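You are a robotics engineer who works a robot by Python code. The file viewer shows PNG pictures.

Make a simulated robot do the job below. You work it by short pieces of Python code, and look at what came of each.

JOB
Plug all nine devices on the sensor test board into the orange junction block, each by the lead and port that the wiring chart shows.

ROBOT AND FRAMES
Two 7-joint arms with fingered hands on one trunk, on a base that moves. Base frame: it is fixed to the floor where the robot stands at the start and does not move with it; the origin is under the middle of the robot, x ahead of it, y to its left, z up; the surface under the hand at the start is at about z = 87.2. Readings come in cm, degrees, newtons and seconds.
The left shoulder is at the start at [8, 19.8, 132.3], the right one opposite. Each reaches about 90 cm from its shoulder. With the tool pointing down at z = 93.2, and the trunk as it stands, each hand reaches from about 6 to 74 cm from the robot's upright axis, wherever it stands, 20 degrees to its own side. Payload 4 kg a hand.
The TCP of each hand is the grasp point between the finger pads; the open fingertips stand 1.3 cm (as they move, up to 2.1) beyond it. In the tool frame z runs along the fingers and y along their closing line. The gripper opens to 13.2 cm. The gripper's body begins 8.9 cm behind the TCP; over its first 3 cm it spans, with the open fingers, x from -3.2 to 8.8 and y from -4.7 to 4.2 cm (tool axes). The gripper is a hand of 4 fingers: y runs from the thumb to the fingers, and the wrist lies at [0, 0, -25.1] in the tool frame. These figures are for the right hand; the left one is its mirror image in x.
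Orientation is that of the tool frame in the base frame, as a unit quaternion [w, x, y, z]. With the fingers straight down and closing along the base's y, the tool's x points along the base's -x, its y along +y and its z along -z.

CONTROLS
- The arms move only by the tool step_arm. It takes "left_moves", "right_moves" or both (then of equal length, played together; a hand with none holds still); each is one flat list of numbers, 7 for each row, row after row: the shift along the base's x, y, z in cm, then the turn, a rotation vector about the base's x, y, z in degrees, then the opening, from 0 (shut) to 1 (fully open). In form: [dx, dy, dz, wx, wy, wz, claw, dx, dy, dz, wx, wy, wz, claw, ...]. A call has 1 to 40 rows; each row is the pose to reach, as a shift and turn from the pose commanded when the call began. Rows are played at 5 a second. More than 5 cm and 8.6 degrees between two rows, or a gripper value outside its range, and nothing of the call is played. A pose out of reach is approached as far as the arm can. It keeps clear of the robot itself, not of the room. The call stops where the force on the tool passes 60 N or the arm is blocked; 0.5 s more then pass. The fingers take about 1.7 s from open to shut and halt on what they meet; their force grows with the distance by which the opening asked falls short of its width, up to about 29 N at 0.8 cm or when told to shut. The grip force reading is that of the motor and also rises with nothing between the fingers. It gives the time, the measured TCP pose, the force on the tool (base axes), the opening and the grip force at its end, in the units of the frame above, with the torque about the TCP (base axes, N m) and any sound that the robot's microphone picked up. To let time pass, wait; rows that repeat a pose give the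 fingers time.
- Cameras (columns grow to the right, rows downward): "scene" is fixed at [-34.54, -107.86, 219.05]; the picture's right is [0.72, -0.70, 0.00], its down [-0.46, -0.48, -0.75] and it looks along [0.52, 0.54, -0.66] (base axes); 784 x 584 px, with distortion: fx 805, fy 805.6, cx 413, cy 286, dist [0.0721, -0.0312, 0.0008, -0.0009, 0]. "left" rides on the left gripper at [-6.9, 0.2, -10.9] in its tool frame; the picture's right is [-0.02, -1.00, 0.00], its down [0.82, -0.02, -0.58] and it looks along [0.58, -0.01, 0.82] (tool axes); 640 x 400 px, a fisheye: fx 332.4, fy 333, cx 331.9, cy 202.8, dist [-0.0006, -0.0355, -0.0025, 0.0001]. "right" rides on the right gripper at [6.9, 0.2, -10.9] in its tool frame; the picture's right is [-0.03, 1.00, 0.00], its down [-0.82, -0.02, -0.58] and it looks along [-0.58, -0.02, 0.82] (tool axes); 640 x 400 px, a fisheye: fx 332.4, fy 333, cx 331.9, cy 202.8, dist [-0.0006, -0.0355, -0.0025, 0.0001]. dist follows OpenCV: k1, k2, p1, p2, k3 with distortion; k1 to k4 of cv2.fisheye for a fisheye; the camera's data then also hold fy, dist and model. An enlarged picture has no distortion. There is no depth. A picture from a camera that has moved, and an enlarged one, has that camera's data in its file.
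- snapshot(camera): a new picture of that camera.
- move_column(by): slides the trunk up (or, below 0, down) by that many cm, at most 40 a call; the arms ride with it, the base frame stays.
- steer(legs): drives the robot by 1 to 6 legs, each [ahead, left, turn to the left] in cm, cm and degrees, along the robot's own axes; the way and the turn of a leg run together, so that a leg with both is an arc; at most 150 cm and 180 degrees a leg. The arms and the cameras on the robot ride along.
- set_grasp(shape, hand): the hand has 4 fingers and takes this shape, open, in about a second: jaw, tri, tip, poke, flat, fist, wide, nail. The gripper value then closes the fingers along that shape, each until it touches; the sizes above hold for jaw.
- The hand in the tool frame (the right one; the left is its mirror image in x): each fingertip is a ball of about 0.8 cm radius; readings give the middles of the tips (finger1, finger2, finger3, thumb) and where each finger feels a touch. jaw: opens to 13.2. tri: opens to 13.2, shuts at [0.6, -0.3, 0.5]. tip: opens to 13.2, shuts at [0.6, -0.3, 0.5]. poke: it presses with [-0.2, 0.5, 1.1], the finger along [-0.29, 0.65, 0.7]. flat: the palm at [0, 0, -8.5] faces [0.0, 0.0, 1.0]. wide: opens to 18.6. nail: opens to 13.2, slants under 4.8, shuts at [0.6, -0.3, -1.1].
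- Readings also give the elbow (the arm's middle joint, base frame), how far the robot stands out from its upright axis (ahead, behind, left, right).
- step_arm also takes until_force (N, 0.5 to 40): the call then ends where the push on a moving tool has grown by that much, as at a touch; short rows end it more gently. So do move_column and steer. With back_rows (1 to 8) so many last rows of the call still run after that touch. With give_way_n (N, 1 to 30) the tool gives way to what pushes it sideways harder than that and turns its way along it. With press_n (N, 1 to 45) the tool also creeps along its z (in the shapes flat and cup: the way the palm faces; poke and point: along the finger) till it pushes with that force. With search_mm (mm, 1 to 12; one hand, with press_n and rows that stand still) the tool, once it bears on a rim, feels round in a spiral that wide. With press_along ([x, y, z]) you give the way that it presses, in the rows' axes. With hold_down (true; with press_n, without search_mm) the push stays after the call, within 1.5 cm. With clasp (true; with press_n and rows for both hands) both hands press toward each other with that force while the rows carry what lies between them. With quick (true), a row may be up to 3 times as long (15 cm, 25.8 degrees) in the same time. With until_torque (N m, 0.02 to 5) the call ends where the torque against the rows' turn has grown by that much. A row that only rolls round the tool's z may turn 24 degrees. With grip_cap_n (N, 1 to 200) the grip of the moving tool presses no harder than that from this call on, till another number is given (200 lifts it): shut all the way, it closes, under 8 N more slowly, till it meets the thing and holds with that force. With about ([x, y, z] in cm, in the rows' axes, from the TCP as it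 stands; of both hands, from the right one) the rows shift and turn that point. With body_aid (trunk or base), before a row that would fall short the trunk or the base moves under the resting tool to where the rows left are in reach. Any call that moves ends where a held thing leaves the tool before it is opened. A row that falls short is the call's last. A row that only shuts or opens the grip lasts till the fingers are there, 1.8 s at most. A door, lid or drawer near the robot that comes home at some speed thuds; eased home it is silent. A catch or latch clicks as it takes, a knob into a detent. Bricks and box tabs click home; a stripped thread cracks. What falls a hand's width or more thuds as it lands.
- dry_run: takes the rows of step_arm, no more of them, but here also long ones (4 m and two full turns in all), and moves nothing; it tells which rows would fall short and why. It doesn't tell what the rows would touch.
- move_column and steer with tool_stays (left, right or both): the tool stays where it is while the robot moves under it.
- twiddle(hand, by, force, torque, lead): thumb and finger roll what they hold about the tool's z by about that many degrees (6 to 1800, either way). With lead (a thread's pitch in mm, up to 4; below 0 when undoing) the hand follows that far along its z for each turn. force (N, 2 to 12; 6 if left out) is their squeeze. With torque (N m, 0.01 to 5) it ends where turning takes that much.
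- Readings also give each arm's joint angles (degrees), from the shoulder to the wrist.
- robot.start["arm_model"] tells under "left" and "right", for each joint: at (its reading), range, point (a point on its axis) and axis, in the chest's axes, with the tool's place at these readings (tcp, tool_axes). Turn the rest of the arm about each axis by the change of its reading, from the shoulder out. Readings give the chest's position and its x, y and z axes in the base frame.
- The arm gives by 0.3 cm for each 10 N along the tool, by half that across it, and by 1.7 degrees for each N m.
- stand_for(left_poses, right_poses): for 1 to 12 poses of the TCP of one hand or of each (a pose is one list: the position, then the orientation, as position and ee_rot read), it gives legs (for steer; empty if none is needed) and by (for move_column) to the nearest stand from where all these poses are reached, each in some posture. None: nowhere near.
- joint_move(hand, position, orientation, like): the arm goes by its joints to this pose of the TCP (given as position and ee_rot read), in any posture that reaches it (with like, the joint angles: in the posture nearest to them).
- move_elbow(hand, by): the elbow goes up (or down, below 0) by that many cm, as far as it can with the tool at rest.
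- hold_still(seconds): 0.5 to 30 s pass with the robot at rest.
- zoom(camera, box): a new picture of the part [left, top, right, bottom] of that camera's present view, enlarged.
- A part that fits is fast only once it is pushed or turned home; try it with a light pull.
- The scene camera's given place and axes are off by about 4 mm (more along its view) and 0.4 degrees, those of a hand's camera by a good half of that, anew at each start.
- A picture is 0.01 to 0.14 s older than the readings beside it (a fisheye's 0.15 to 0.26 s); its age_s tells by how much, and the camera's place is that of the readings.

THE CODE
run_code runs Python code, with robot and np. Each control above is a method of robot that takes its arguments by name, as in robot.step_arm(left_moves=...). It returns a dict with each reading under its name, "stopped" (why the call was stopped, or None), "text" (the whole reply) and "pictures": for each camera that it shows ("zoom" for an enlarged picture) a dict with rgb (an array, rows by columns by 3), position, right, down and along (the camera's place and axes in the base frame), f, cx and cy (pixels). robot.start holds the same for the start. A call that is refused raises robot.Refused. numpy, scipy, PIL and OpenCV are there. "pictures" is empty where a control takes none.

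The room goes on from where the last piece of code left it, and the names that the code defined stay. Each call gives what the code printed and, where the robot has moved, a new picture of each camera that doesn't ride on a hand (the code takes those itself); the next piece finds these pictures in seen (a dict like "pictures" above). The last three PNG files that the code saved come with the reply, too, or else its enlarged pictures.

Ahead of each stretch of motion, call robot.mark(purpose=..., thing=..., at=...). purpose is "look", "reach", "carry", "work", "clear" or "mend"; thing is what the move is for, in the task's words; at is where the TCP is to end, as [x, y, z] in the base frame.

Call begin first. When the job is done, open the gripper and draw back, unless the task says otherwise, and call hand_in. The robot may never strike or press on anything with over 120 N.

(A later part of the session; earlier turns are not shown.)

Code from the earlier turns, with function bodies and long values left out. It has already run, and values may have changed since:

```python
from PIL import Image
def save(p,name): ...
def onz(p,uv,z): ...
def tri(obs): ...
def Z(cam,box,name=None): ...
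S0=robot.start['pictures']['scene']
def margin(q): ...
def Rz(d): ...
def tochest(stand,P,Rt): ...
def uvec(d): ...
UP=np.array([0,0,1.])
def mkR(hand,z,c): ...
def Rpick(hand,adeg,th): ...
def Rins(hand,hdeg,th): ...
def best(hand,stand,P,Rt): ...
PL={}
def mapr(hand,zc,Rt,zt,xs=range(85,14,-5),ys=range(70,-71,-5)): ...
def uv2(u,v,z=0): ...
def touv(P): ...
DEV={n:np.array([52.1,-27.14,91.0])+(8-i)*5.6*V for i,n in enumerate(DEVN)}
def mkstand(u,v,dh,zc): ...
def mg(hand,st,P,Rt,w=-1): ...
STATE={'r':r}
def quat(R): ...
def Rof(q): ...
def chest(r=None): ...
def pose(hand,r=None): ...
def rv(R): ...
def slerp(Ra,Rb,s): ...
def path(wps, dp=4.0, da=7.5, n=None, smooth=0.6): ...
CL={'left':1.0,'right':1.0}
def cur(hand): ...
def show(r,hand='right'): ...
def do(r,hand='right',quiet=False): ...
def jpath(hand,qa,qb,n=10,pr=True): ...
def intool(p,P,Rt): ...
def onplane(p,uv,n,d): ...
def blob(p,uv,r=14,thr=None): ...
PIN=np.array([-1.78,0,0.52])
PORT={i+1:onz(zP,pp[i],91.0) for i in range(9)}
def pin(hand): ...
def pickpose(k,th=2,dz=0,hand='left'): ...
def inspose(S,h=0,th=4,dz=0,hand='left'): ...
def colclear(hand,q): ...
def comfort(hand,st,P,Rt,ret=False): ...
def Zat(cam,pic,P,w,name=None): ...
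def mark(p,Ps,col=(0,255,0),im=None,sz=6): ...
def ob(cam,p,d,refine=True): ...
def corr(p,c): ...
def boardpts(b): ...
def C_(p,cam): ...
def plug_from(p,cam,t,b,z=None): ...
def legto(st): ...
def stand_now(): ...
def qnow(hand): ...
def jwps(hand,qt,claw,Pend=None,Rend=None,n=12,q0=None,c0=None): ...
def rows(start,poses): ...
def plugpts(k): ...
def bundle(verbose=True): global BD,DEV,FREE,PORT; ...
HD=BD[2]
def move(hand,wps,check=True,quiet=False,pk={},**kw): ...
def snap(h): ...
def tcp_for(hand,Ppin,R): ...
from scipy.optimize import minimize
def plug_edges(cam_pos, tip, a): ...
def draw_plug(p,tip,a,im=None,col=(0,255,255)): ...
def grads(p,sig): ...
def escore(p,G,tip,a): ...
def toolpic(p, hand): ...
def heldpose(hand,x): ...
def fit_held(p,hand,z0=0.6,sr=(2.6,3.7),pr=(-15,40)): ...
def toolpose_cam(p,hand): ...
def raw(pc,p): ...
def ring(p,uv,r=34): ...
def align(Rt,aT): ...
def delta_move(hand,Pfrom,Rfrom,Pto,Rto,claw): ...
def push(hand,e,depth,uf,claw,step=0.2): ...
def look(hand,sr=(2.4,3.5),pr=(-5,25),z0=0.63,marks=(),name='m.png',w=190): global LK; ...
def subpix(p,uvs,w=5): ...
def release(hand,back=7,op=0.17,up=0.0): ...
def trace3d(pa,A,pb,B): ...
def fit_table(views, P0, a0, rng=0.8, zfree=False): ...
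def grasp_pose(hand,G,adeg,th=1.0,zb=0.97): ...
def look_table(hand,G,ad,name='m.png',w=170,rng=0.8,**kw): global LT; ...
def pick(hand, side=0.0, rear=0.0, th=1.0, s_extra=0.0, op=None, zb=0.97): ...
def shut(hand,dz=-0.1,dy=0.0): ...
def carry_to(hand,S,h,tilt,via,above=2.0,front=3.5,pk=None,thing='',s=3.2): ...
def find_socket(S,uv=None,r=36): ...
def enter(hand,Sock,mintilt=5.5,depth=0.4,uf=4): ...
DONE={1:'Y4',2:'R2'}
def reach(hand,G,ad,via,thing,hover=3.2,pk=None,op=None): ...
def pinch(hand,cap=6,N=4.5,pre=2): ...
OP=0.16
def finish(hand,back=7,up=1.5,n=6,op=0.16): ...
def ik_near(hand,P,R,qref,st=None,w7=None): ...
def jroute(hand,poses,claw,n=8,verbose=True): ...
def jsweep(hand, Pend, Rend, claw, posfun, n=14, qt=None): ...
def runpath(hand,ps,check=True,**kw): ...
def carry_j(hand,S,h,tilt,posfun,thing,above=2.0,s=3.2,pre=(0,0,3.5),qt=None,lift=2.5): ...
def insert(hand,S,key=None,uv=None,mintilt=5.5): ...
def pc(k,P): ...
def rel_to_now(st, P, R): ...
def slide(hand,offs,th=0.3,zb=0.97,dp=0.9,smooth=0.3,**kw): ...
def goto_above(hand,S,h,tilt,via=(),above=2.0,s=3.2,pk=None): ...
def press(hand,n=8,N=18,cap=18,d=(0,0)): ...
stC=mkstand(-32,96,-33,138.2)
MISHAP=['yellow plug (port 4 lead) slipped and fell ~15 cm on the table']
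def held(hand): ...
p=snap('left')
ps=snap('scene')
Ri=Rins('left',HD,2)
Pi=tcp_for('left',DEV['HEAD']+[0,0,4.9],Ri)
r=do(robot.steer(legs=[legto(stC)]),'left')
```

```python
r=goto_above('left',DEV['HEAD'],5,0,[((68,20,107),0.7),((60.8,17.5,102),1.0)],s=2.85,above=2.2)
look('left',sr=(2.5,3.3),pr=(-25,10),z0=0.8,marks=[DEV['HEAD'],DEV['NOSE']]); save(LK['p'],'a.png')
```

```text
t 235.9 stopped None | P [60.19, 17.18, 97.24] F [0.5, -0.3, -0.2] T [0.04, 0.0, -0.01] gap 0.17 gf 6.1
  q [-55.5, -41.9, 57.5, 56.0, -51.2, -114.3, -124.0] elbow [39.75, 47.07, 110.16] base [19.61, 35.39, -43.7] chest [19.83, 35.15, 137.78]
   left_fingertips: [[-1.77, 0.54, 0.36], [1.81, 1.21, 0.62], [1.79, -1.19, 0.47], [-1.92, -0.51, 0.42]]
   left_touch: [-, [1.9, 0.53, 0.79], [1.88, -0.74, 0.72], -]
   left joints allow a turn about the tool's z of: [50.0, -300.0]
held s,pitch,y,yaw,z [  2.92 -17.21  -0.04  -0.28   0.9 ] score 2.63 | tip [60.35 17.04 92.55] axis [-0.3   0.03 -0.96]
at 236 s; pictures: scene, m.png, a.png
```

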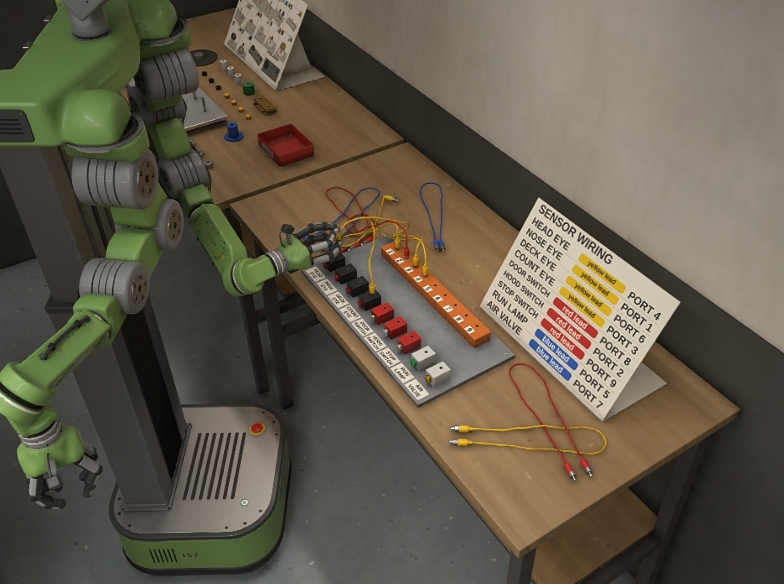

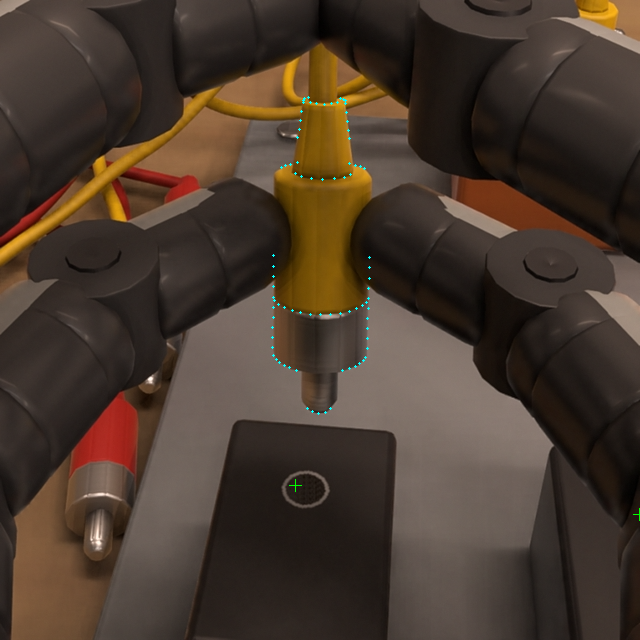

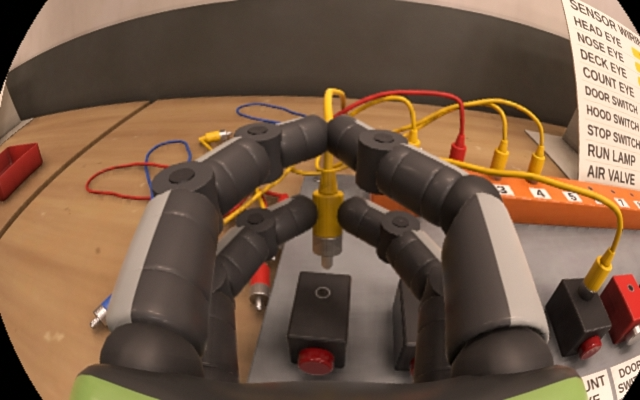

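```python
Sock=insert('left',DEV['HEAD'],'HEAD',uv=(306,489),mintilt=-4)
```

```text
socket px [306. 489.] at [60.79 17.17 90.22] off model [-0.11 -0.17  0.  ]
tilt -17.2 height 2.33 lateral [0.44 0.13]
t 238.0 stopped None | P [60.51, 17.39, 94.3] F [-0.5, 0.0, -1.2] T [0.03, -0.02, 0.01] gap 0.02 gf 6.0
  q [-55.0, -35.2, 50.8, 49.1, -53.6, -115.9, -116.5] elbow [39.6, 45.61, 109.06] base [19.61, 35.39, -43.7] chest [19.83, 35.16, 137.78]
   left_fingertips: [[-1.77, 0.54, 0.36], [1.74, 0.57, 0.39], [1.79, -0.59, 0.38], [-1.92, -0.51, 0.42]]
   left joints allow a turn about the tool's z of: [60.0, -290.0]
held s,pitch,y,yaw,z [  3.15 -32.79  -0.22   0.22   0.88] score 1.65 | tip [60.   17.32 89.9 ] axis [-0.48  0.05 -0.87]
at 238 s; pictures: scene, m1.png
```

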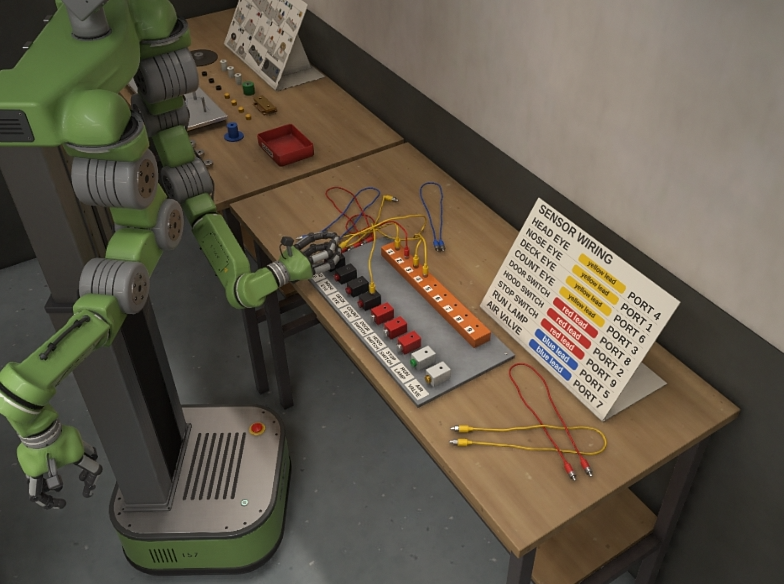

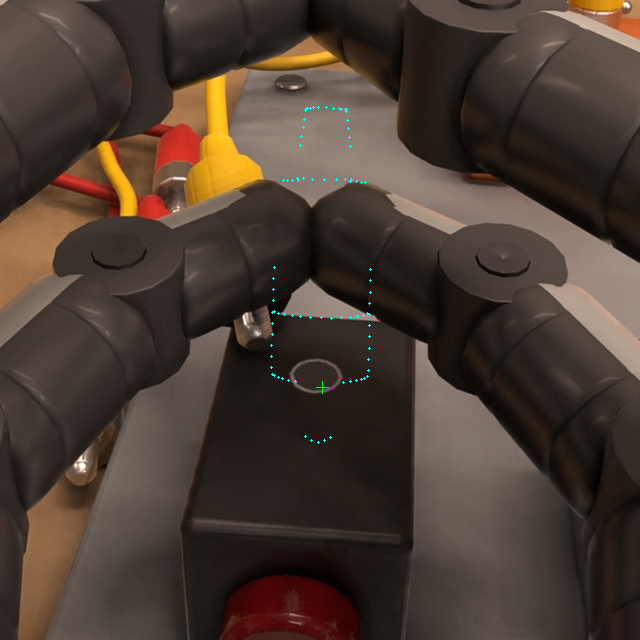

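```python
MISHAP.append('Y2b slipped out again 2 cm above HEAD EYE') if isinstance(MISHAP,list) else None
import linecache
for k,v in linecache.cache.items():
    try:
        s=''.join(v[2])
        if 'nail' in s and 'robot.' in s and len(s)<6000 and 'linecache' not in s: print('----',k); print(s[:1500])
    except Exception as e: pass
p=snap('left'); save(p,'a.png'); Zat('scene',S0,[63,18,90],110,'b.png')
```

```text
at 238 s; pictures: a.png, b.png
```

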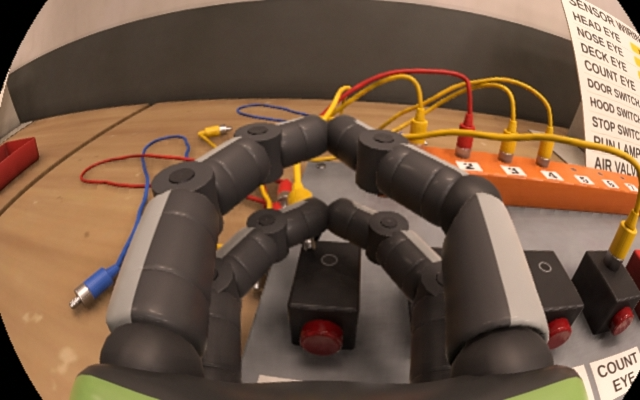

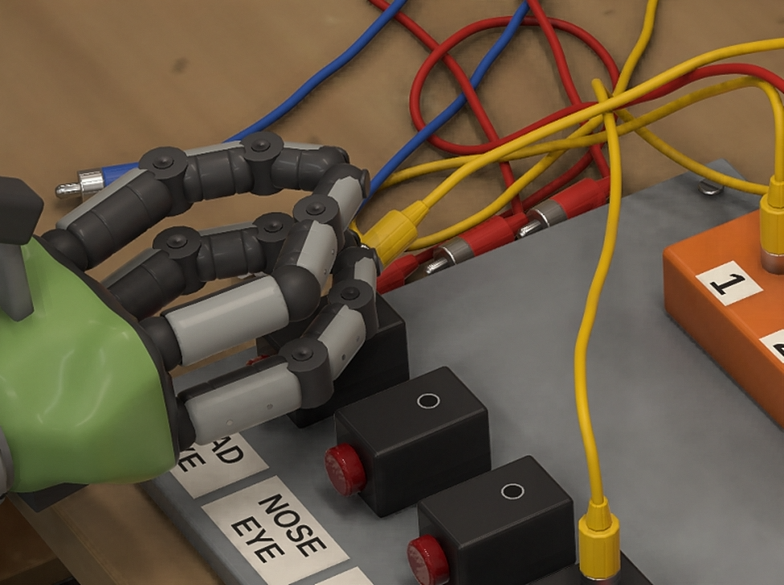

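```python
zs=Zat('scene',S0,[63,18,91],60,'b.png'); zl=Z('left',[250,160,350,260],'a.png')
```

```text
at 238 s; pictures: b.png, a.png
```

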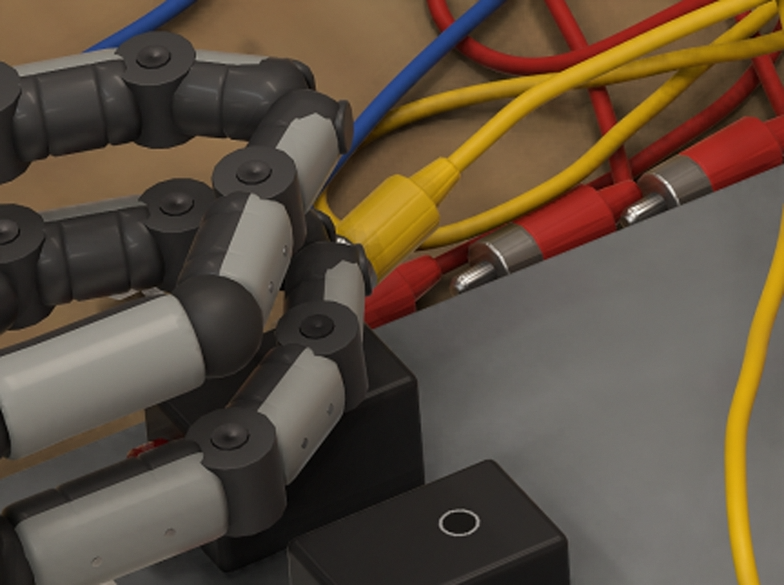

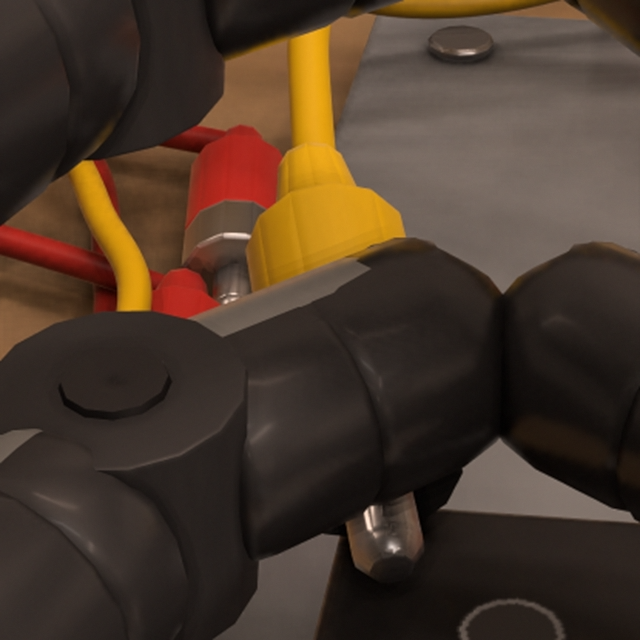

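```python
B,e=tri([(C_(zs,'scene'),(452,170)),(C_(zl,'left'),(312,153))]); T=onz(C_(zl,'left'),(391,568),90.42)
a=(T-B); print(B,e,T,np.linalg.norm(a)); a/=np.linalg.norm(a); print('heading',np.degrees(np.arctan2(a[1],a[0])),'pitch',np.degrees(np.arcsin(-a[2])))
hd=np.degrees(np.arctan2(-a[1],-a[0])); th=90-np.degrees(np.arcsin(-a[2]))
Rg=Rins('left',hd,th); print(hd,th,Rg[:,0],a)
Pg=T-a*2.9-Rg@pin('left'); print(Pg, comfort('left',stand_now(),Pg,Rg,True))
for t in (20,35,50,65): 
    Rg2=Rins('left',hd,t); print(t,comfort('left',stand_now(),Pg,Rg2,True))
```

```text
[65.7  18.58 91.76] [0.09, 0.09] [61.63 18.12 90.42] 4.309985062057956
heading -173.5937981997619 pitch 18.156175207262038
6.406201800238123 71.84382479273796 [-0.94 -0.11 -0.31] [-0.94 -0.11 -0.31]
[65.89 18.6  92.37] (6, [-10, -13, 27, 102, 34, -135, -166])
20 (22, [-39, -21, 24, 86, -36, -107, -144])
35 (20, [-33, -43, 65, 65, -24, -100, -152])
50 (9, [-24, -49, 79, 62, -9, -98, -163])
65 (6, [-15, -10, 16, 110, 24, -130, -166])
at 238 s; pictures: none, as the robot has not moved
```

```python
Rg=Rins('left',hd,78); Pg=T-a*2.9-Rg@pin('left')
Ri=Rins('left',HD+5,6); Pi=tcp_for('left',DEV['HEAD']+[0,0,2.2],Ri)
print(touv([*stand_now()[:2],0]),stand_now())
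import time; t0=time.time(); res=[]
for u in (-38,-32,-26):
  for v in (96,104,112):
    for dh in (-33,-45,-57):
      for zc in (132,138,143):
        st=mkstand(u,v,dh,zc); c1=comfort('left',st,Pg,Rg)
        if c1>8: res.append((min(c1,comfort('left',st,Pi,Ri)),c1,u,v,dh,zc))
res.sort(reverse=True); print(res[:20],time.time()-t0)
for zc in (128,133,138,143):
    st=stand_now()[:3]+(zc,); print(zc,comfort('left',st,Pg,Rg,True),comfort('left',st,Pi,Ri,True))
print([ (j['range']) for j in robot.start['arm_model']['left']['joints']] if 'joints' in robot.start['arm_model']['left'] else robot.start['arm_model']['left'].keys())
```

```text
[-32.38  96.03   0.  ] (19.61, 35.39, -43.7, 137.78)
[(21, 23, -32, 112, -33, 138), (21, 21, -38, 112, -33, 132), (20, 21, -26, 112, -45, 143), (20, 20, -26, 104, -45, 138), (20, 20, -32, 112, -45, 138), (19, 19, -32, 112, -57, 138), (19, 19, -38, 112, -45, 132), (18, 20, -32, 112, -33, 132), (18, 18, -26, 104, -45, 132), (18, 18, -26, 96, -33, 138), (18, 18, -26, 96, -33, 132), (18, 18, -32, 112, -45, 132), (17, 19, -32, 104, -33, 132), (17, 18, -26, 104, -45, 143), (17, 17, -26, 112, -57, 143), (17, 17, -26, 112, -57, 138), (17, 17, -32, 104, -45, 138), (16, 22, -26, 112, -45, 138), (16, 19, -32, 104, -33, 138), (16, 16, -26, 112, -57, 132)] 1.1734824180603027
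128 (14, [-6, -31, 77, 74, 50, -148, -158]) (23, [-53, -43, 48, 86, -48, -112, -146])
133 (14, [-6, -19, 50, 89, 50, -148, -158]) (28, [-53, -30, 26, 92, -48, -111, -142])
138 (8, [-6, -11, 28, 99, 43, -140, -164]) (29, [-53, -34, 39, 71, -49, -109, -131])
143 (0, [-6, -9, 21, 97, 34, -126, -172]) (28, [-53, -15, 6, 81, -49, -109, -127])
dict_keys(['at', 'range', 'point', 'axis', 'slides', 'tcp', 'tool_axes'])
at 238 s; pictures: none, as the robot has not moved
```

```python
P,Rt=pose('left')
robot.mark(purpose="mend",thing="regrip the yellow plug that slipped at HEAD EYE",at=Pg.round(1).tolist())
Ph=Pg-Rg[:,2]*4.0
r=move('left',[(P+[-0.6,0,2.0],Rt,0.0),(P+[0.5,0.3,6],slerp(Rt,Rg,0.35),0.1),(Ph+[0,0,5],slerp(Rt,Rg,0.85),OP)],pk=dict(dp=2.5,da=7,smooth=0.4))
if r and not r['stopped']:
    r=do(robot.move_column(by=-4.5),'left')
    p=snap('left'); save(p,'a.png')
```

```text
t 241.1 stopped None | P [65.2, 18.58, 101.02] F [0.0, -0.2, 0.1] T [0.02, -0.02, 0.0] gap 1.97 gf 0.1
  q [-15.3, -47.7, 85.1, 76.2, 22.2, -124.9, -169.0] elbow [39.5, 43.35, 114.76] base [19.61, 35.39, -43.7] chest [19.86, 35.12, 137.42]
   left_fingertips: [[-1.88, 1.81, 0.43], [1.78, 1.76, 0.55], [1.8, -1.75, 0.49], [-1.8, -1.74, 0.54]]
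   left joints allow a turn about the tool's z of: [0.0, -340.0]
t 242.2 stopped None | P [65.23, 18.6, 96.63] F [-0.3, 0.1, -0.7] T [0.03, 0.01, 0.0] gap 1.97 gf 0.1
  q [-15.3, -46.7, 83.1, 77.2, 22.0, -124.8, -169.0] elbow [39.69, 43.59, 110.73] base [19.61, 35.39, -43.7] chest [19.82, 35.13, 133.43]
   left_fingertips: [[-1.88, 1.81, 0.43], [1.78, 1.76, 0.55], [1.8, -1.75, 0.49], [-1.8, -1.74, 0.54]]
at 242 s; pictures: scene, a.png
```

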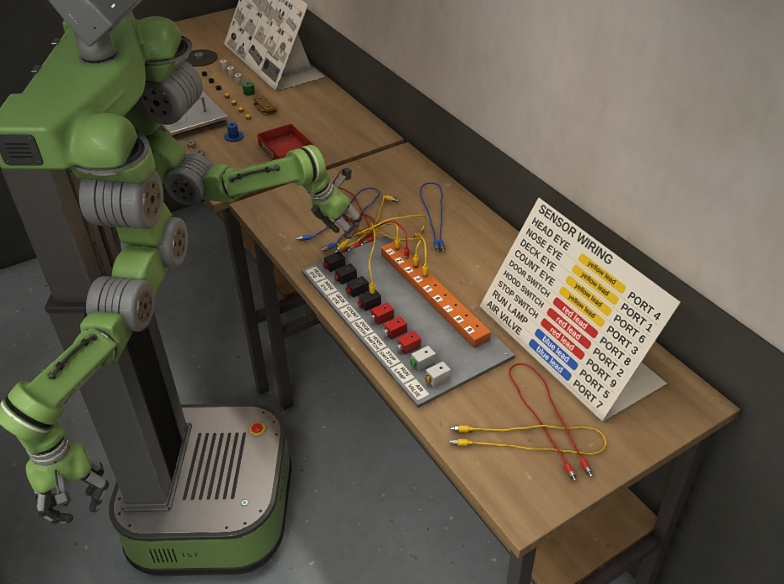

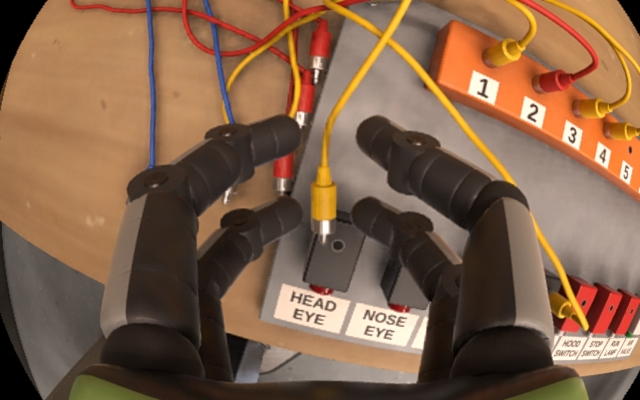

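```python
def fit_free(views,T0,a0):
    Gs=[(v,grads(v,4),grads(v,1.6)) for v in views]; b=np.cross(UP,a0); b/=np.linalg.norm(b); c=np.cross(a0,b)
    def ps(x):
        a=a0+b*x[3]*0.3+c*x[4]*0.3; a=a/np.linalg.norm(a); return T0-2.4*a0+x[:3]+2.4*a,a
    f=lambda x,k:np.mean([escore(g[0],g[k],*ps(x)) for g in Gs]); bst=None
    rs=np.random.RandomState(0); cs=[np.zeros(5)]+[rs.randn(5)*0.2 for _ in range(150)]; cs.sort(key=lambda x:-f(x,1))
    for x in cs[:4]:
        for k in (1,2):
            o=minimize(lambda d:-f(x+d*0.1,k),np.zeros(5),method='Nelder-Mead',options=dict(initial_simplex=np.r_[np.zeros((1,5)),np.eye(5)*0.6],xatol=0.03,fatol=1e-3,maxfev=300)); x=x+o.x*0.1
        if bst is None or o.fun<bst[0]: bst=(o.fun,x)
    return (*ps(bst[1]),-bst[0])
p=snap('left'); l=Zat('left',p,T-a*2.4,120); lc=C_(l,'left'); zs=Zat('scene',S0,T-a*2.4,60); zc_=C_(zs,'scene')
T2,a2,sc=fit_free([lc,zc_],T,a); print(T2,a2,sc,T,a)
Image.fromarray(draw_plug(lc,T2,a2)).save('a.png'); Image.fromarray(draw_plug(zc_,T2,a2)).save('b.png')
Pc,Rc=toolpose_cam(p,'left'); print(Rc.T@(T2-Pc),Rc.T@a2)
```

```text
[61.06 18.11 90.65] [-0.97 -0.09 -0.24] 2.5441173573521523 [61.63 18.12 90.42] [-0.94 -0.11 -0.31]
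[6.42 0.15 3.83] [ 0.98 -0.01 -0.19]
at 242 s; pictures: a.png, b.png
```

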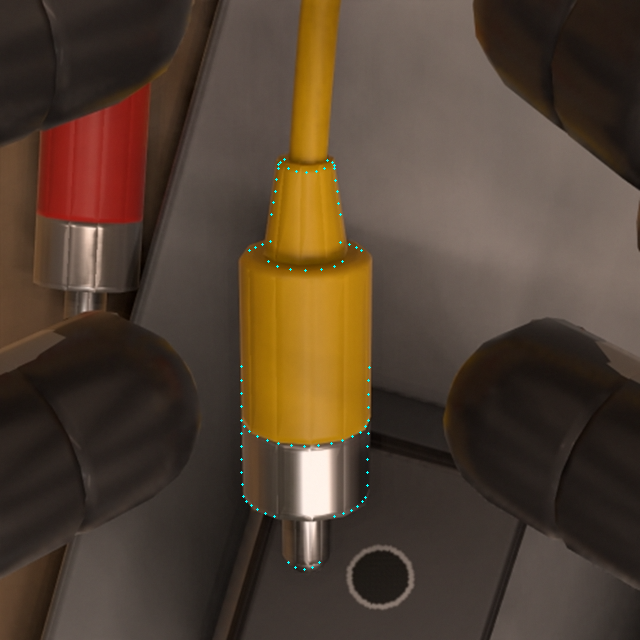

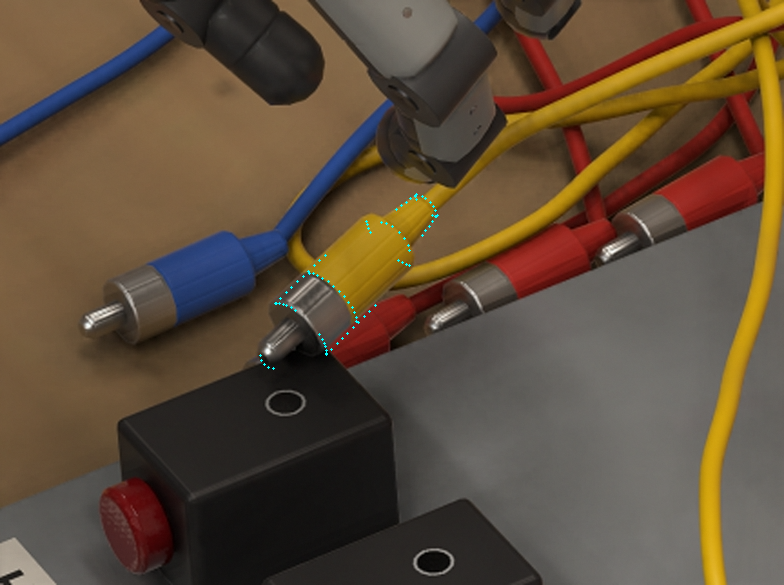

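```python
hd=np.degrees(np.arctan2(-a2[1],-a2[0])); th0=90-np.degrees(np.arcsin(-a2[2])); print(hd,th0)
for ex in (3,0,-3,-6):
    Rg=Rins('left',hd,th0+ex); Pg=T2-a2*2.95-Rg@[1.8,0,0.47]
    w=[delta_move('left',Pc,Rc,Pg-Rg[:,2]*1.8,Rg,OP),delta_move('left',Pc,Rc,Pg,Rg,OP)]
    r=move('left',w,pk=dict(dp=1.1,da=5,smooth=0.25))
    if r: print('ex',ex); break
look('left',sr=(2.5,3.4),pr=(-12,12),z0=0.5)
```

```text
5.490621047246946 76.40677809850638
t 243.8 stopped None | P [65.44, 18.68, 91.92] F [0.1, 0.2, 0.4] T [-0.01, -0.02, -0.03] gap 1.97 gf 0.1
  q [-6.2, -38.4, 81.2, 66.3, 37.7, -129.3, -170.3] elbow [41.62, 41.23, 109.81] base [19.61, 35.39, -43.7] chest [19.8, 35.07, 133.03]
   left_fingertips: [[-1.88, 1.81, 0.43], [1.78, 1.76, 0.55], [1.8, -1.75, 0.49], [-1.8, -1.74, 0.54]]
   left joints allow a turn about the tool's z of: [20.0, -340.0]
ex 3
held s,pitch,y,yaw,z [ 2.74  0.96 -0.15  0.11  0.43] score 3.36 | tip [61.24 18.   90.71] axis [-0.98 -0.1  -0.2 ]
at 244 s; pictures: scene, m.png
```

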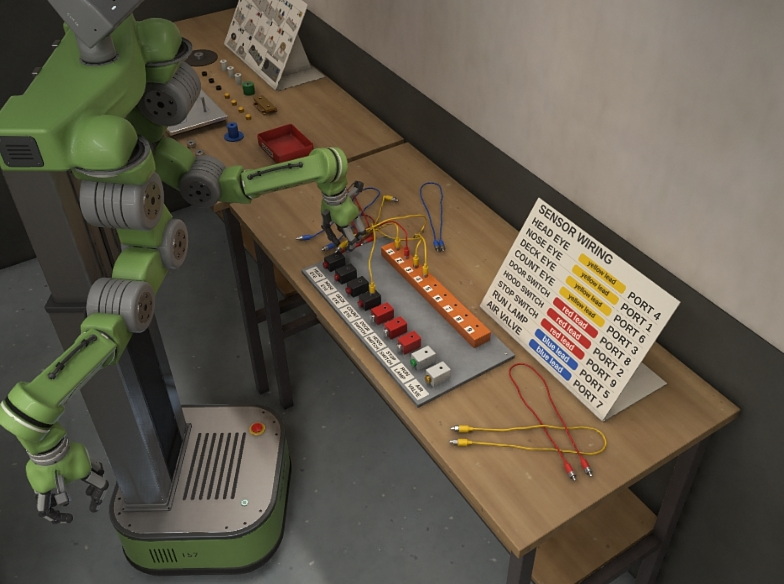

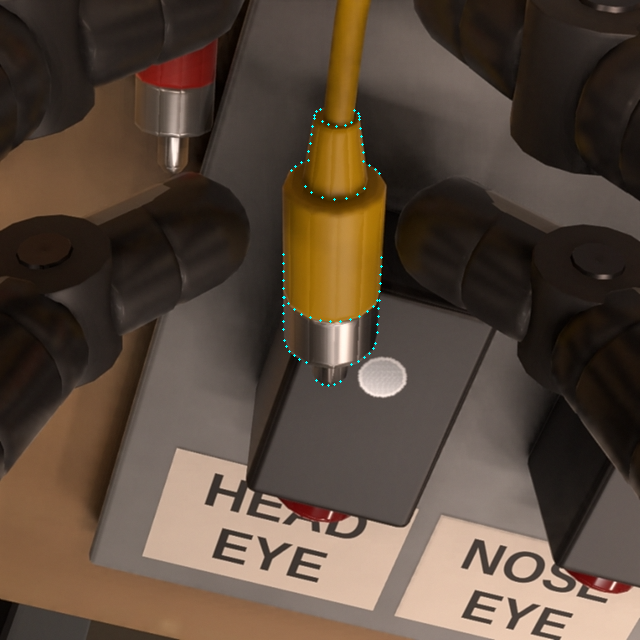

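```python
P,Rt=pose('left'); d=Rt@[-0.18,-0.14,0.0]
r=do(robot.step_arm(left_moves=[*map(float,d),0,0,0,0.12]+[*map(float,d),0,0,0,0.03],grip_cap_n=7),'left'); CL['left']=0.03
look('left',sr=(2.5,3.4),pr=(-12,12),z0=0.5)
```

```text
t 245.1 stopped None | P [65.74, 18.52, 91.77] F [-0.6, -1.1, -0.4] T [0.01, 0.03, 0.0] gap 0.96 gf 6.7
  q [-6.0, -37.8, 81.0, 65.9, 37.6, -129.2, -170.6] elbow [41.83, 40.73, 109.86] base [19.61, 35.39, -43.7] chest [19.8, 35.06, 133.03]
   left_fingertips: [[-1.79, 0.8, 0.29], [1.9, 1.28, 0.38], [1.79, -1.27, 0.44], [-1.94, -0.77, 0.39]]
   left_touch: [-, [1.84, 0.71, 0.47], [1.79, -0.59, 0.29], -]
   left joints allow a turn about the tool's z of: [20.0, -340.0]
held s,pitch,y,yaw,z [ 3.05 -0.02  0.05  0.57  0.34] score 3.14 | tip [61.15 18.08 90.84] axis [-0.98 -0.09 -0.18]
at 245 s; pictures: scene, m.png
```

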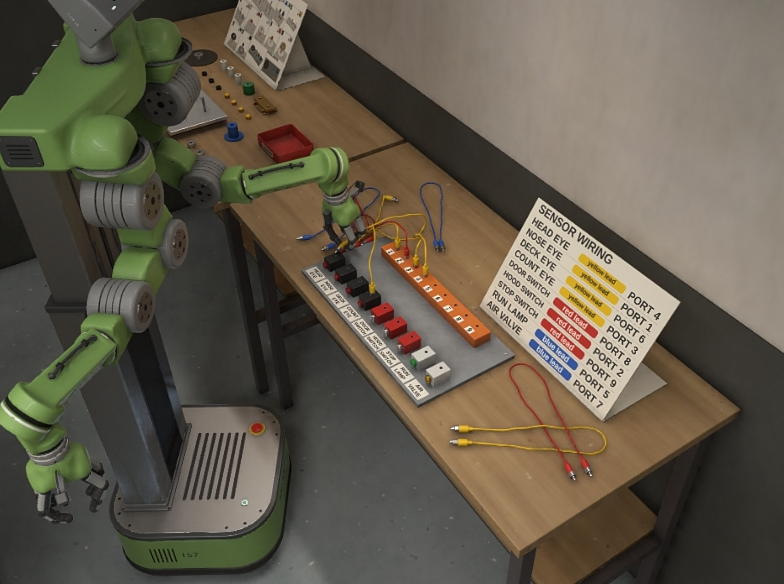

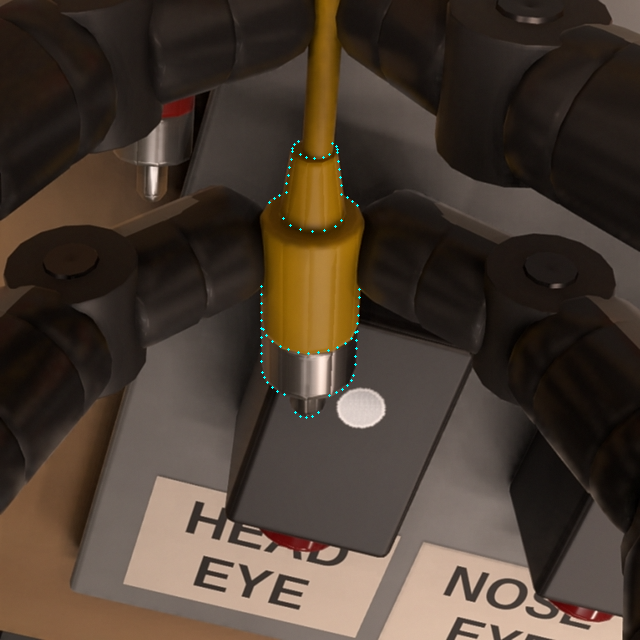

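```python
DEV['HEAD']=np.array([60.82,17.2,90.22])
P,Rt=pose('left'); Ri=Rins('left',HD+8,4); Pi=tcp_for('left',DEV['HEAD']+[0,0,3.05+1.7],Ri)
robot.mark(purpose="carry",thing="yellow lead from port 4 to HEAD EYE",at=(Pi-[0,0,2.7]).round(1).tolist())
r=move('left',[(P+[-0.3,0,1.8],Rt,CL['left']),(P+[-2.2,-0.6,4.6],slerp(Rt,Ri,0.5),CL['left']),(Pi,Ri,CL['left'])],pk=dict(dp=2.2,da=7.5,smooth=0.4))
look('left',sr=(2.6,3.4),pr=(-15,20),z0=0.35,marks=[DEV['HEAD']])
```

```text
t 248.5 stopped None | P [60.23, 17.21, 96.97] F [-0.8, 0.4, -0.4] T [-0.01, -0.02, -0.02] gap 0.94 gf 6.9
  q [-55.2, -42.1, 54.0, 73.4, -45.8, -117.8, -135.3] elbow [39.71, 48.59, 104.89] base [19.61, 35.39, -43.7] chest [19.76, 35.09, 133.03]
   left_fingertips: [[-1.79, 0.8, 0.29], [1.78, 1.3, 0.55], [1.79, -1.27, 0.44], [-1.94, -0.77, 0.39]]
   left_touch: [-, [1.8, 0.77, 0.39], [1.84, -0.5, 0.28], -]
   left joints allow a turn about the tool's z of: [40.0, -310.0]
held s,pitch,y,yaw,z [3.07 1.15 0.07 0.64 0.34] score 2.79 | tip [60.31 17.35 92.18] axis [-0.05  0.02 -1.  ]
at 248 s; pictures: scene, m.png
```

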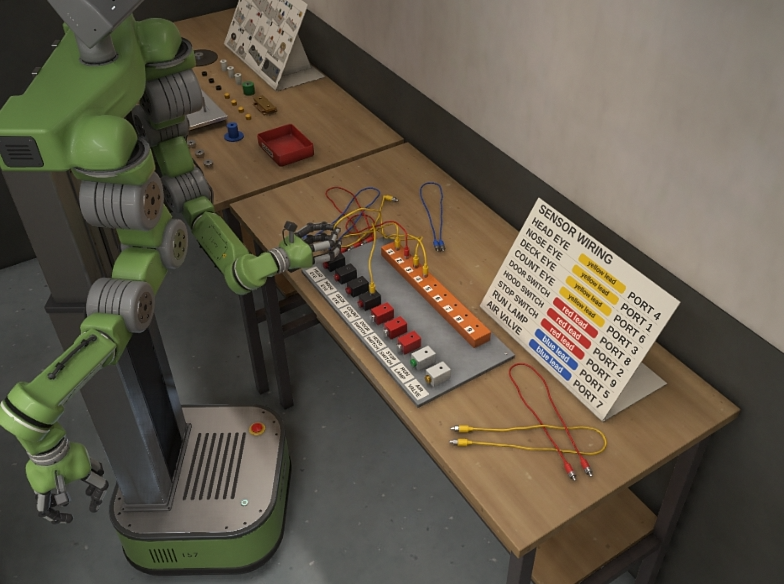

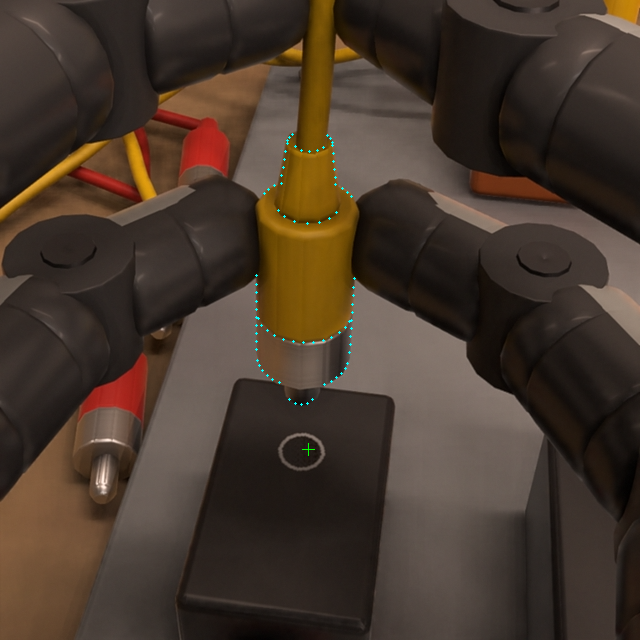

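```python
Sock=insert('left',DEV['HEAD'],'HEAD',uv=(302,451),mintilt=0)
```

```text
socket px [302. 451.] at [60.79 17.3  90.22] off model [-0.03  0.1   0.  ]
tilt 1.1 height 1.96 lateral [ 0.48 -0.05]
t 250.8 stopped stopped in row 7 (left hand): the force on the tool changed by as much as was asked; the commanded pose now lies on the row's line, as far along as the tool got | P [60.63, 17.27, 94.79] F [0.9, -0.3, 0.1] T [0.0, 0.02, 0.0] gap 0.94 gf 6.9
  q [-54.7, -38.7, 50.1, 68.5, -48.5, -117.1, -129.8] elbow [39.95, 47.45, 104.21] base [19.61, 35.39, -43.7] chest [19.75, 35.09, 133.03]
   left_fingertips: [[-1.79, 0.8, 0.29], [1.78, 1.3, 0.55], [1.79, -1.27, 0.44], [-1.94, -0.77, 0.39]]
   left_touch: [-, [1.88, 0.84, 0.46], [1.76, -0.61, 0.34], -]
   left joints allow a turn about the tool's z of: [50.0, -310.0]
   stopped in row 7 (left hand): the force on the tool changed by as much as was asked; the commanded pose now lies on the row's line, as far along as the tool got
held s,pitch,y,yaw,z [3.   1.52 0.07 0.8  0.28] score 2.94 | tip [61.   17.32 89.97] axis [ 0.01  0.   -1.  ]
at 251 s; pictures: scene, m1.png
```

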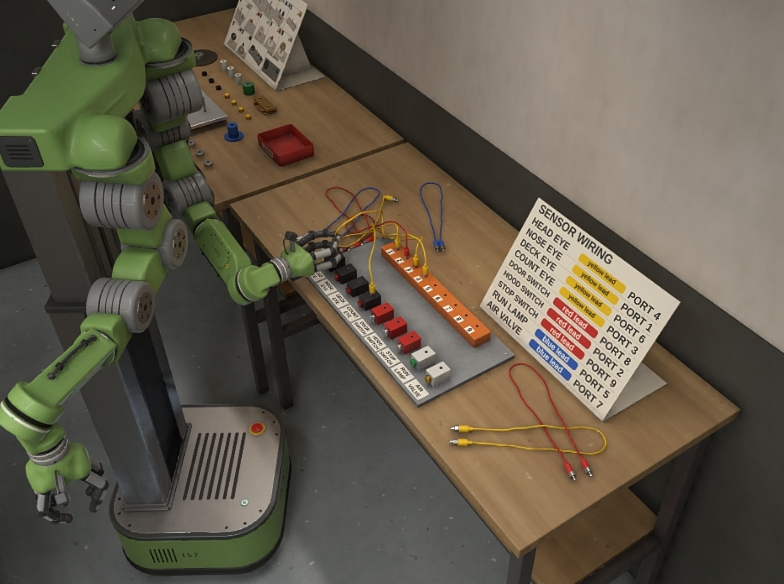

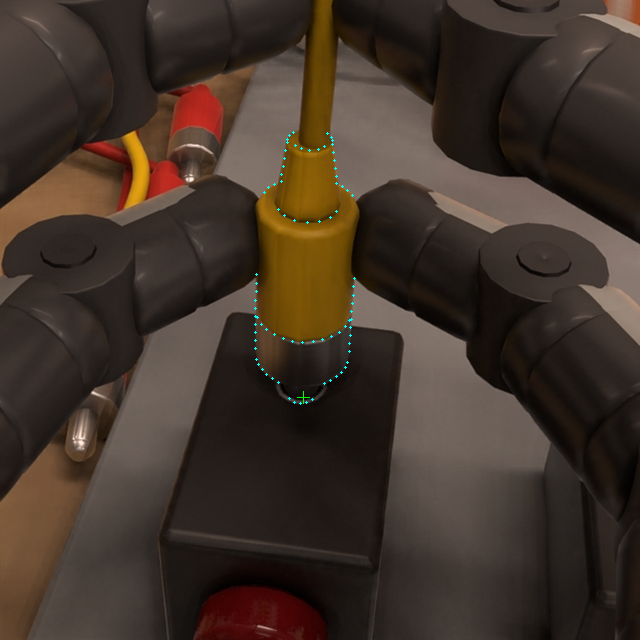

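```python
CL['left']=0.0
r=press('left',n=7,d=(-0.08,0))
if 'snap' not in r['text']: look('left',sr=(2.3,3.4),pr=(-10,20),z0=0.35)
```

```text
t 253.8 stopped None | P [60.55, 17.24, 93.93] F [2.8, 1.7, 17.9] T [0.09, -0.1, 0.02] gap 0.84 gf 18.5
  q [-54.7, -37.2, 48.7, 66.7, -48.8, -117.3, -127.9] elbow [39.72, 47.09, 103.85] base [19.61, 35.39, -43.7] chest [19.59, 35.15, 133.14]
   left_fingertips: [[-1.85, 0.51, 0.27], [1.81, 1.19, 0.4], [1.83, -1.09, 0.45], [-1.81, -0.62, 0.3]]
   left_touch: [-, [1.91, 0.82, 0.41], [1.74, -0.62, 0.33], -]
   left joints allow a turn about the tool's z of: [50.0, -300.0]
   heard: snap
went 0.86
at 254 s; pictures: scene
```

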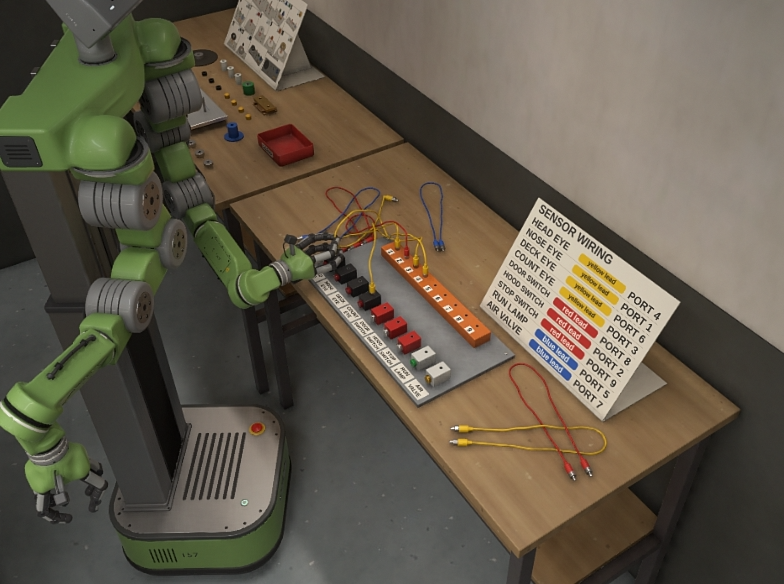

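```python
release('left',back=6,op=0.16,up=2.0)
try: DONE.append('HEAD')
except Exception as e: print(DONE)
p=snap('left'); save(p,'a.png'); zs=Z('scene',[285,165,465,300],'b.png')
```

```text
t 256.2 stopped None | P [54.53, 17.58, 95.61] F [0.1, 0.4, -0.4] T [-0.01, 0.0, 0.0] gap 2.14 gf 0.0
  q [-67.6, -36.1, 48.7, 69.3, -33.3, -138.3, -117.7] elbow [40.09, 46.75, 103.86] base [19.61, 35.39, -43.7] chest [19.7, 35.12, 133.03]
   left_fingertips: [[-1.82, 1.9, 0.52], [1.84, 1.94, 0.53], [1.79, -1.99, 0.51], [-1.83, -1.75, 0.48]]
   left joints allow a turn about the tool's z of: [60.0, -290.0]
{1: 'Y4', 2: 'R2', 3: 'Y3', 'COUNT': 'Y3', 4: 'Y2'}
at 256 s; pictures: scene, a.png, b.png
```

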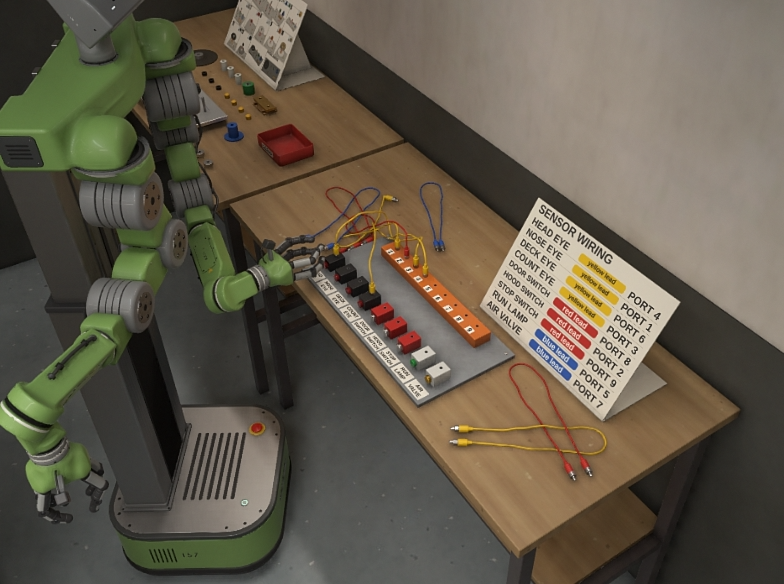

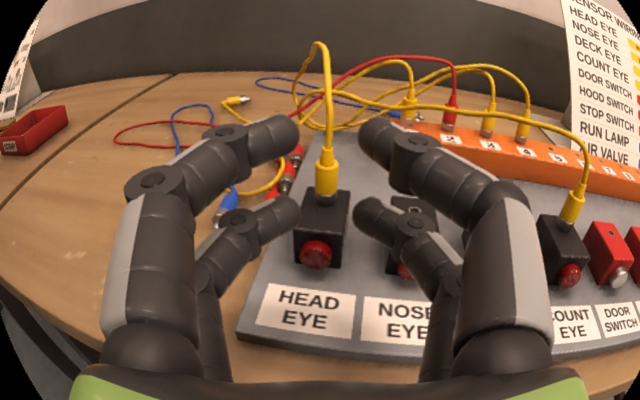

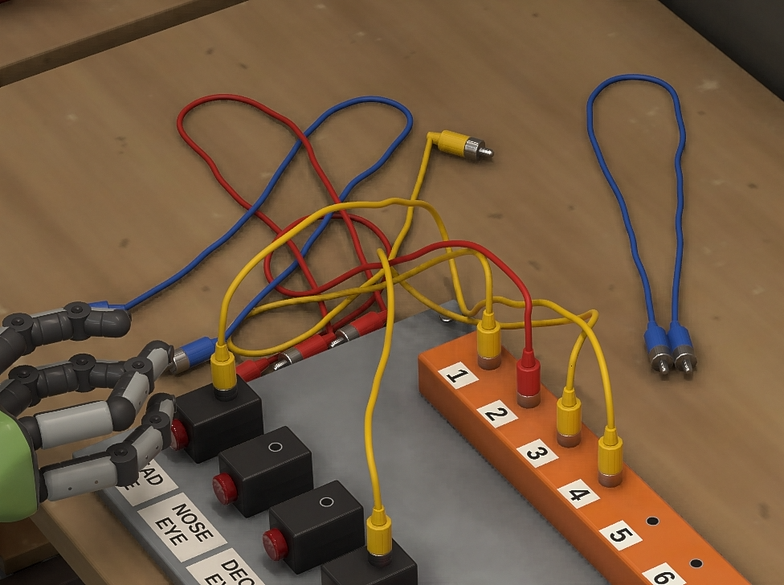

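```python
DONE['HEAD']='Y2'
ks=[k for k in linecache.cache if not str(k).startswith('/usr')]; print(len(ks),ks[:3],ks[-3:])
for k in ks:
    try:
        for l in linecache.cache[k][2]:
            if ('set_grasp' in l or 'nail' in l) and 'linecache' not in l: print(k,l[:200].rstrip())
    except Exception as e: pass
zs=Zat('scene',S0,[90,30,86.7],50,'b.png')
```

```text
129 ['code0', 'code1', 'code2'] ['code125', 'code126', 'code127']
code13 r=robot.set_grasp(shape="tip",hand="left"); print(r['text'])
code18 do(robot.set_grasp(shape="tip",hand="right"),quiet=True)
at 256 s; pictures: b.png
```

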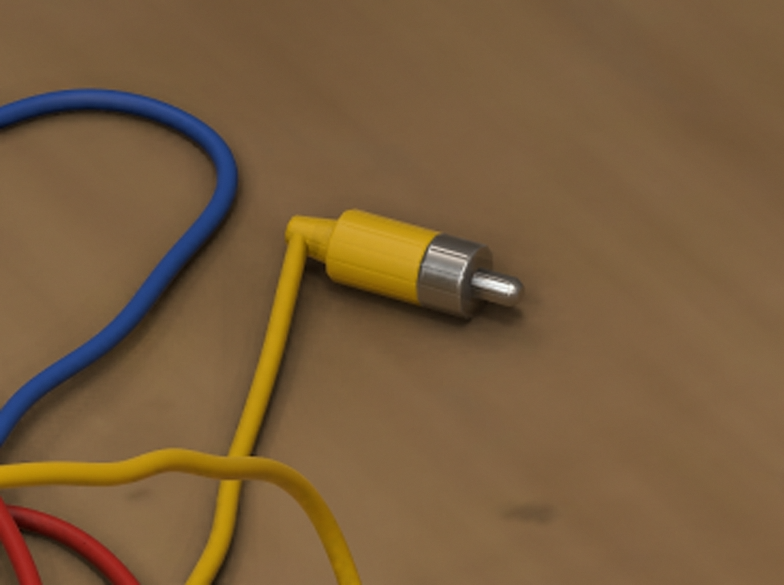

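```python
PL['Y4b'],L=plug_from(zs,'scene',(523,292),(290,229)); print(PL['Y4b'],L)
G,ad=PL['Y4b']
for zc in (128,133,138):
    st=stand_now()[:3]+(zc,)
    print(zc,comfort('left',st,*grasp_pose('left',G,ad,0.5),True),comfort('left',st,*inspose(DEV['NOSE'],5,3),True))
```

```text
(array([90.69, 30.33, 86.7 ]), np.float64(-69.03869075082103)) 4.767756778557664
128 (34, [30, 19, 48, 38, 48, -130, -98]) (21, [-54, -20, 25, 90, -50, -113, -149])
133 (40, [30, 21, 34, 45, 43, -124, -103]) (20, [-54, -15, 17, 86, -50, -113, -141])
138 (38, [30, 23, 29, 40, 37, -112, -109]) (19, [-54, -6, 2, 84, -50, -112, -133])
at 256 s; pictures: none, as the robot has not moved
```

```python
Pg,Rg=grasp_pose('left',G,ad,0.5); P,Rt=pose('left')
robot.mark(purpose="reach",thing="free end of the yellow lead from port 1",at=Pg.round(1).tolist())
w=[(np.array([53.5,19,103.]),slerp(Rt,Rg,0.12),OP),(np.array([64,25,108.]),slerp(Rt,Rg,0.45),OP),(np.array([84,31,104.]),slerp(Rt,Rg,0.9),OP),(Pg+[0,0,7],Rg,OP)]
r=move('left',w)
if r and not r['stopped']:
    r=do(robot.set_grasp(shape="nail",hand="left"),'left'); CL['left']=1.0
    print(r['text'])
    p=snap('left'); save(p,'a.png')
```

```text
t 260.9 stopped None | P [90.31, 32.0, 94.33] F [-0.1, 0.1, 0.4] T [0.02, -0.01, -0.01] gap 2.14 gf 0.1
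  q [30.7, 16.5, 51.4, 35.8, 47.8, -130.2, -98.6] elbow [60.3, 39.0, 116.21] base [19.61, 35.39, -43.7] chest [20.16, 35.16, 135.04]
   left_fingertips: [[-1.82, 1.9, 0.52], [1.84, 1.94, 0.53], [1.79, -1.99, 0.51], [-1.83, -1.75, 0.48]]
   left joints allow a turn about the tool's z of: [90.0, -280.0]
t 261.8 stopped None | P [90.21, 31.96, 94.34] F [0.9, -0.3, -0.7] T [-0.02, -0.01, -0.01] gap 12.48 gf 0.1
  q [30.6, 16.3, 51.3, 36.1, 47.5, -129.9, -98.8] elbow [60.33, 39.21, 116.18] base [19.61, 35.39, -43.7] chest [19.95, 35.2, 134.97]
   left_fingertips: [[-1.79, 7.33, 0.63], [1.85, 7.21, 0.53], [1.81, -7.33, 0.59], [-1.86, -7.24, 0.57]]
t: 261.8
left_position: [90.21, 31.96, 94.34]
left_ee_rot: [0.004, 0.825, -0.565, 0.003]
left_ft_force: [0.9, -0.3, -0.7]
left_wrist_torque: [-0.02, -0.01, -0.01]
left_finger_gap: 12.48
left_grasp_force: 0.1
left_shape: nail
left_fingertips: [[-1.79, 7.33, 0.63], [1.85, 7.21, 0.53], [1.81, -7.33, 0.59], [-1.86, -7.24, 0.57]]
left_joint angles: [30.6, 16.3, 51.3, 36.1, 47.5, -129.9, -98.8]
left_elbow: [60.33, 39.21, 116.18]
right_position: [-19.66, -9.4, 96.7]
right_ee_rot: [0.011, -0.592, 0.806, -0.01]
right_ft_force: [0.2, 0.1, 0.2]
right_wrist_torque: [0.0, -0.03, -0.01]
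right_finger_gap: 2.65
right_grasp_force: 0.1
right_shape: tip
right_fingertips: [[1.76, 2.09, 0.52], [-1.77, 2.15, 0.52], [-1.81, -2.11, 0.46], [1.77, -2.12, 0.52]]
right_joint angles: [99.1, -22.4, 89.3, 40.5, 54.7, -139.2, 108.4]
right_elbow: [3.66, 9.2, 116.09]
trunk travel left (down, up): [-75.9, 8.1]
robot x, y, heading: [19.61, 35.39, -43.7]
stands out: [59.1, 27.5, 54.8, 68.7]
chest position: [19.95, 35.2, 134.97]
chest axes: [[0.7238, -0.69, -0.0012], [0.69, 0.7238, 0.0002], [0.0007, -0.001, 1.0]]
at 262 s; pictures: scene, a.png
```

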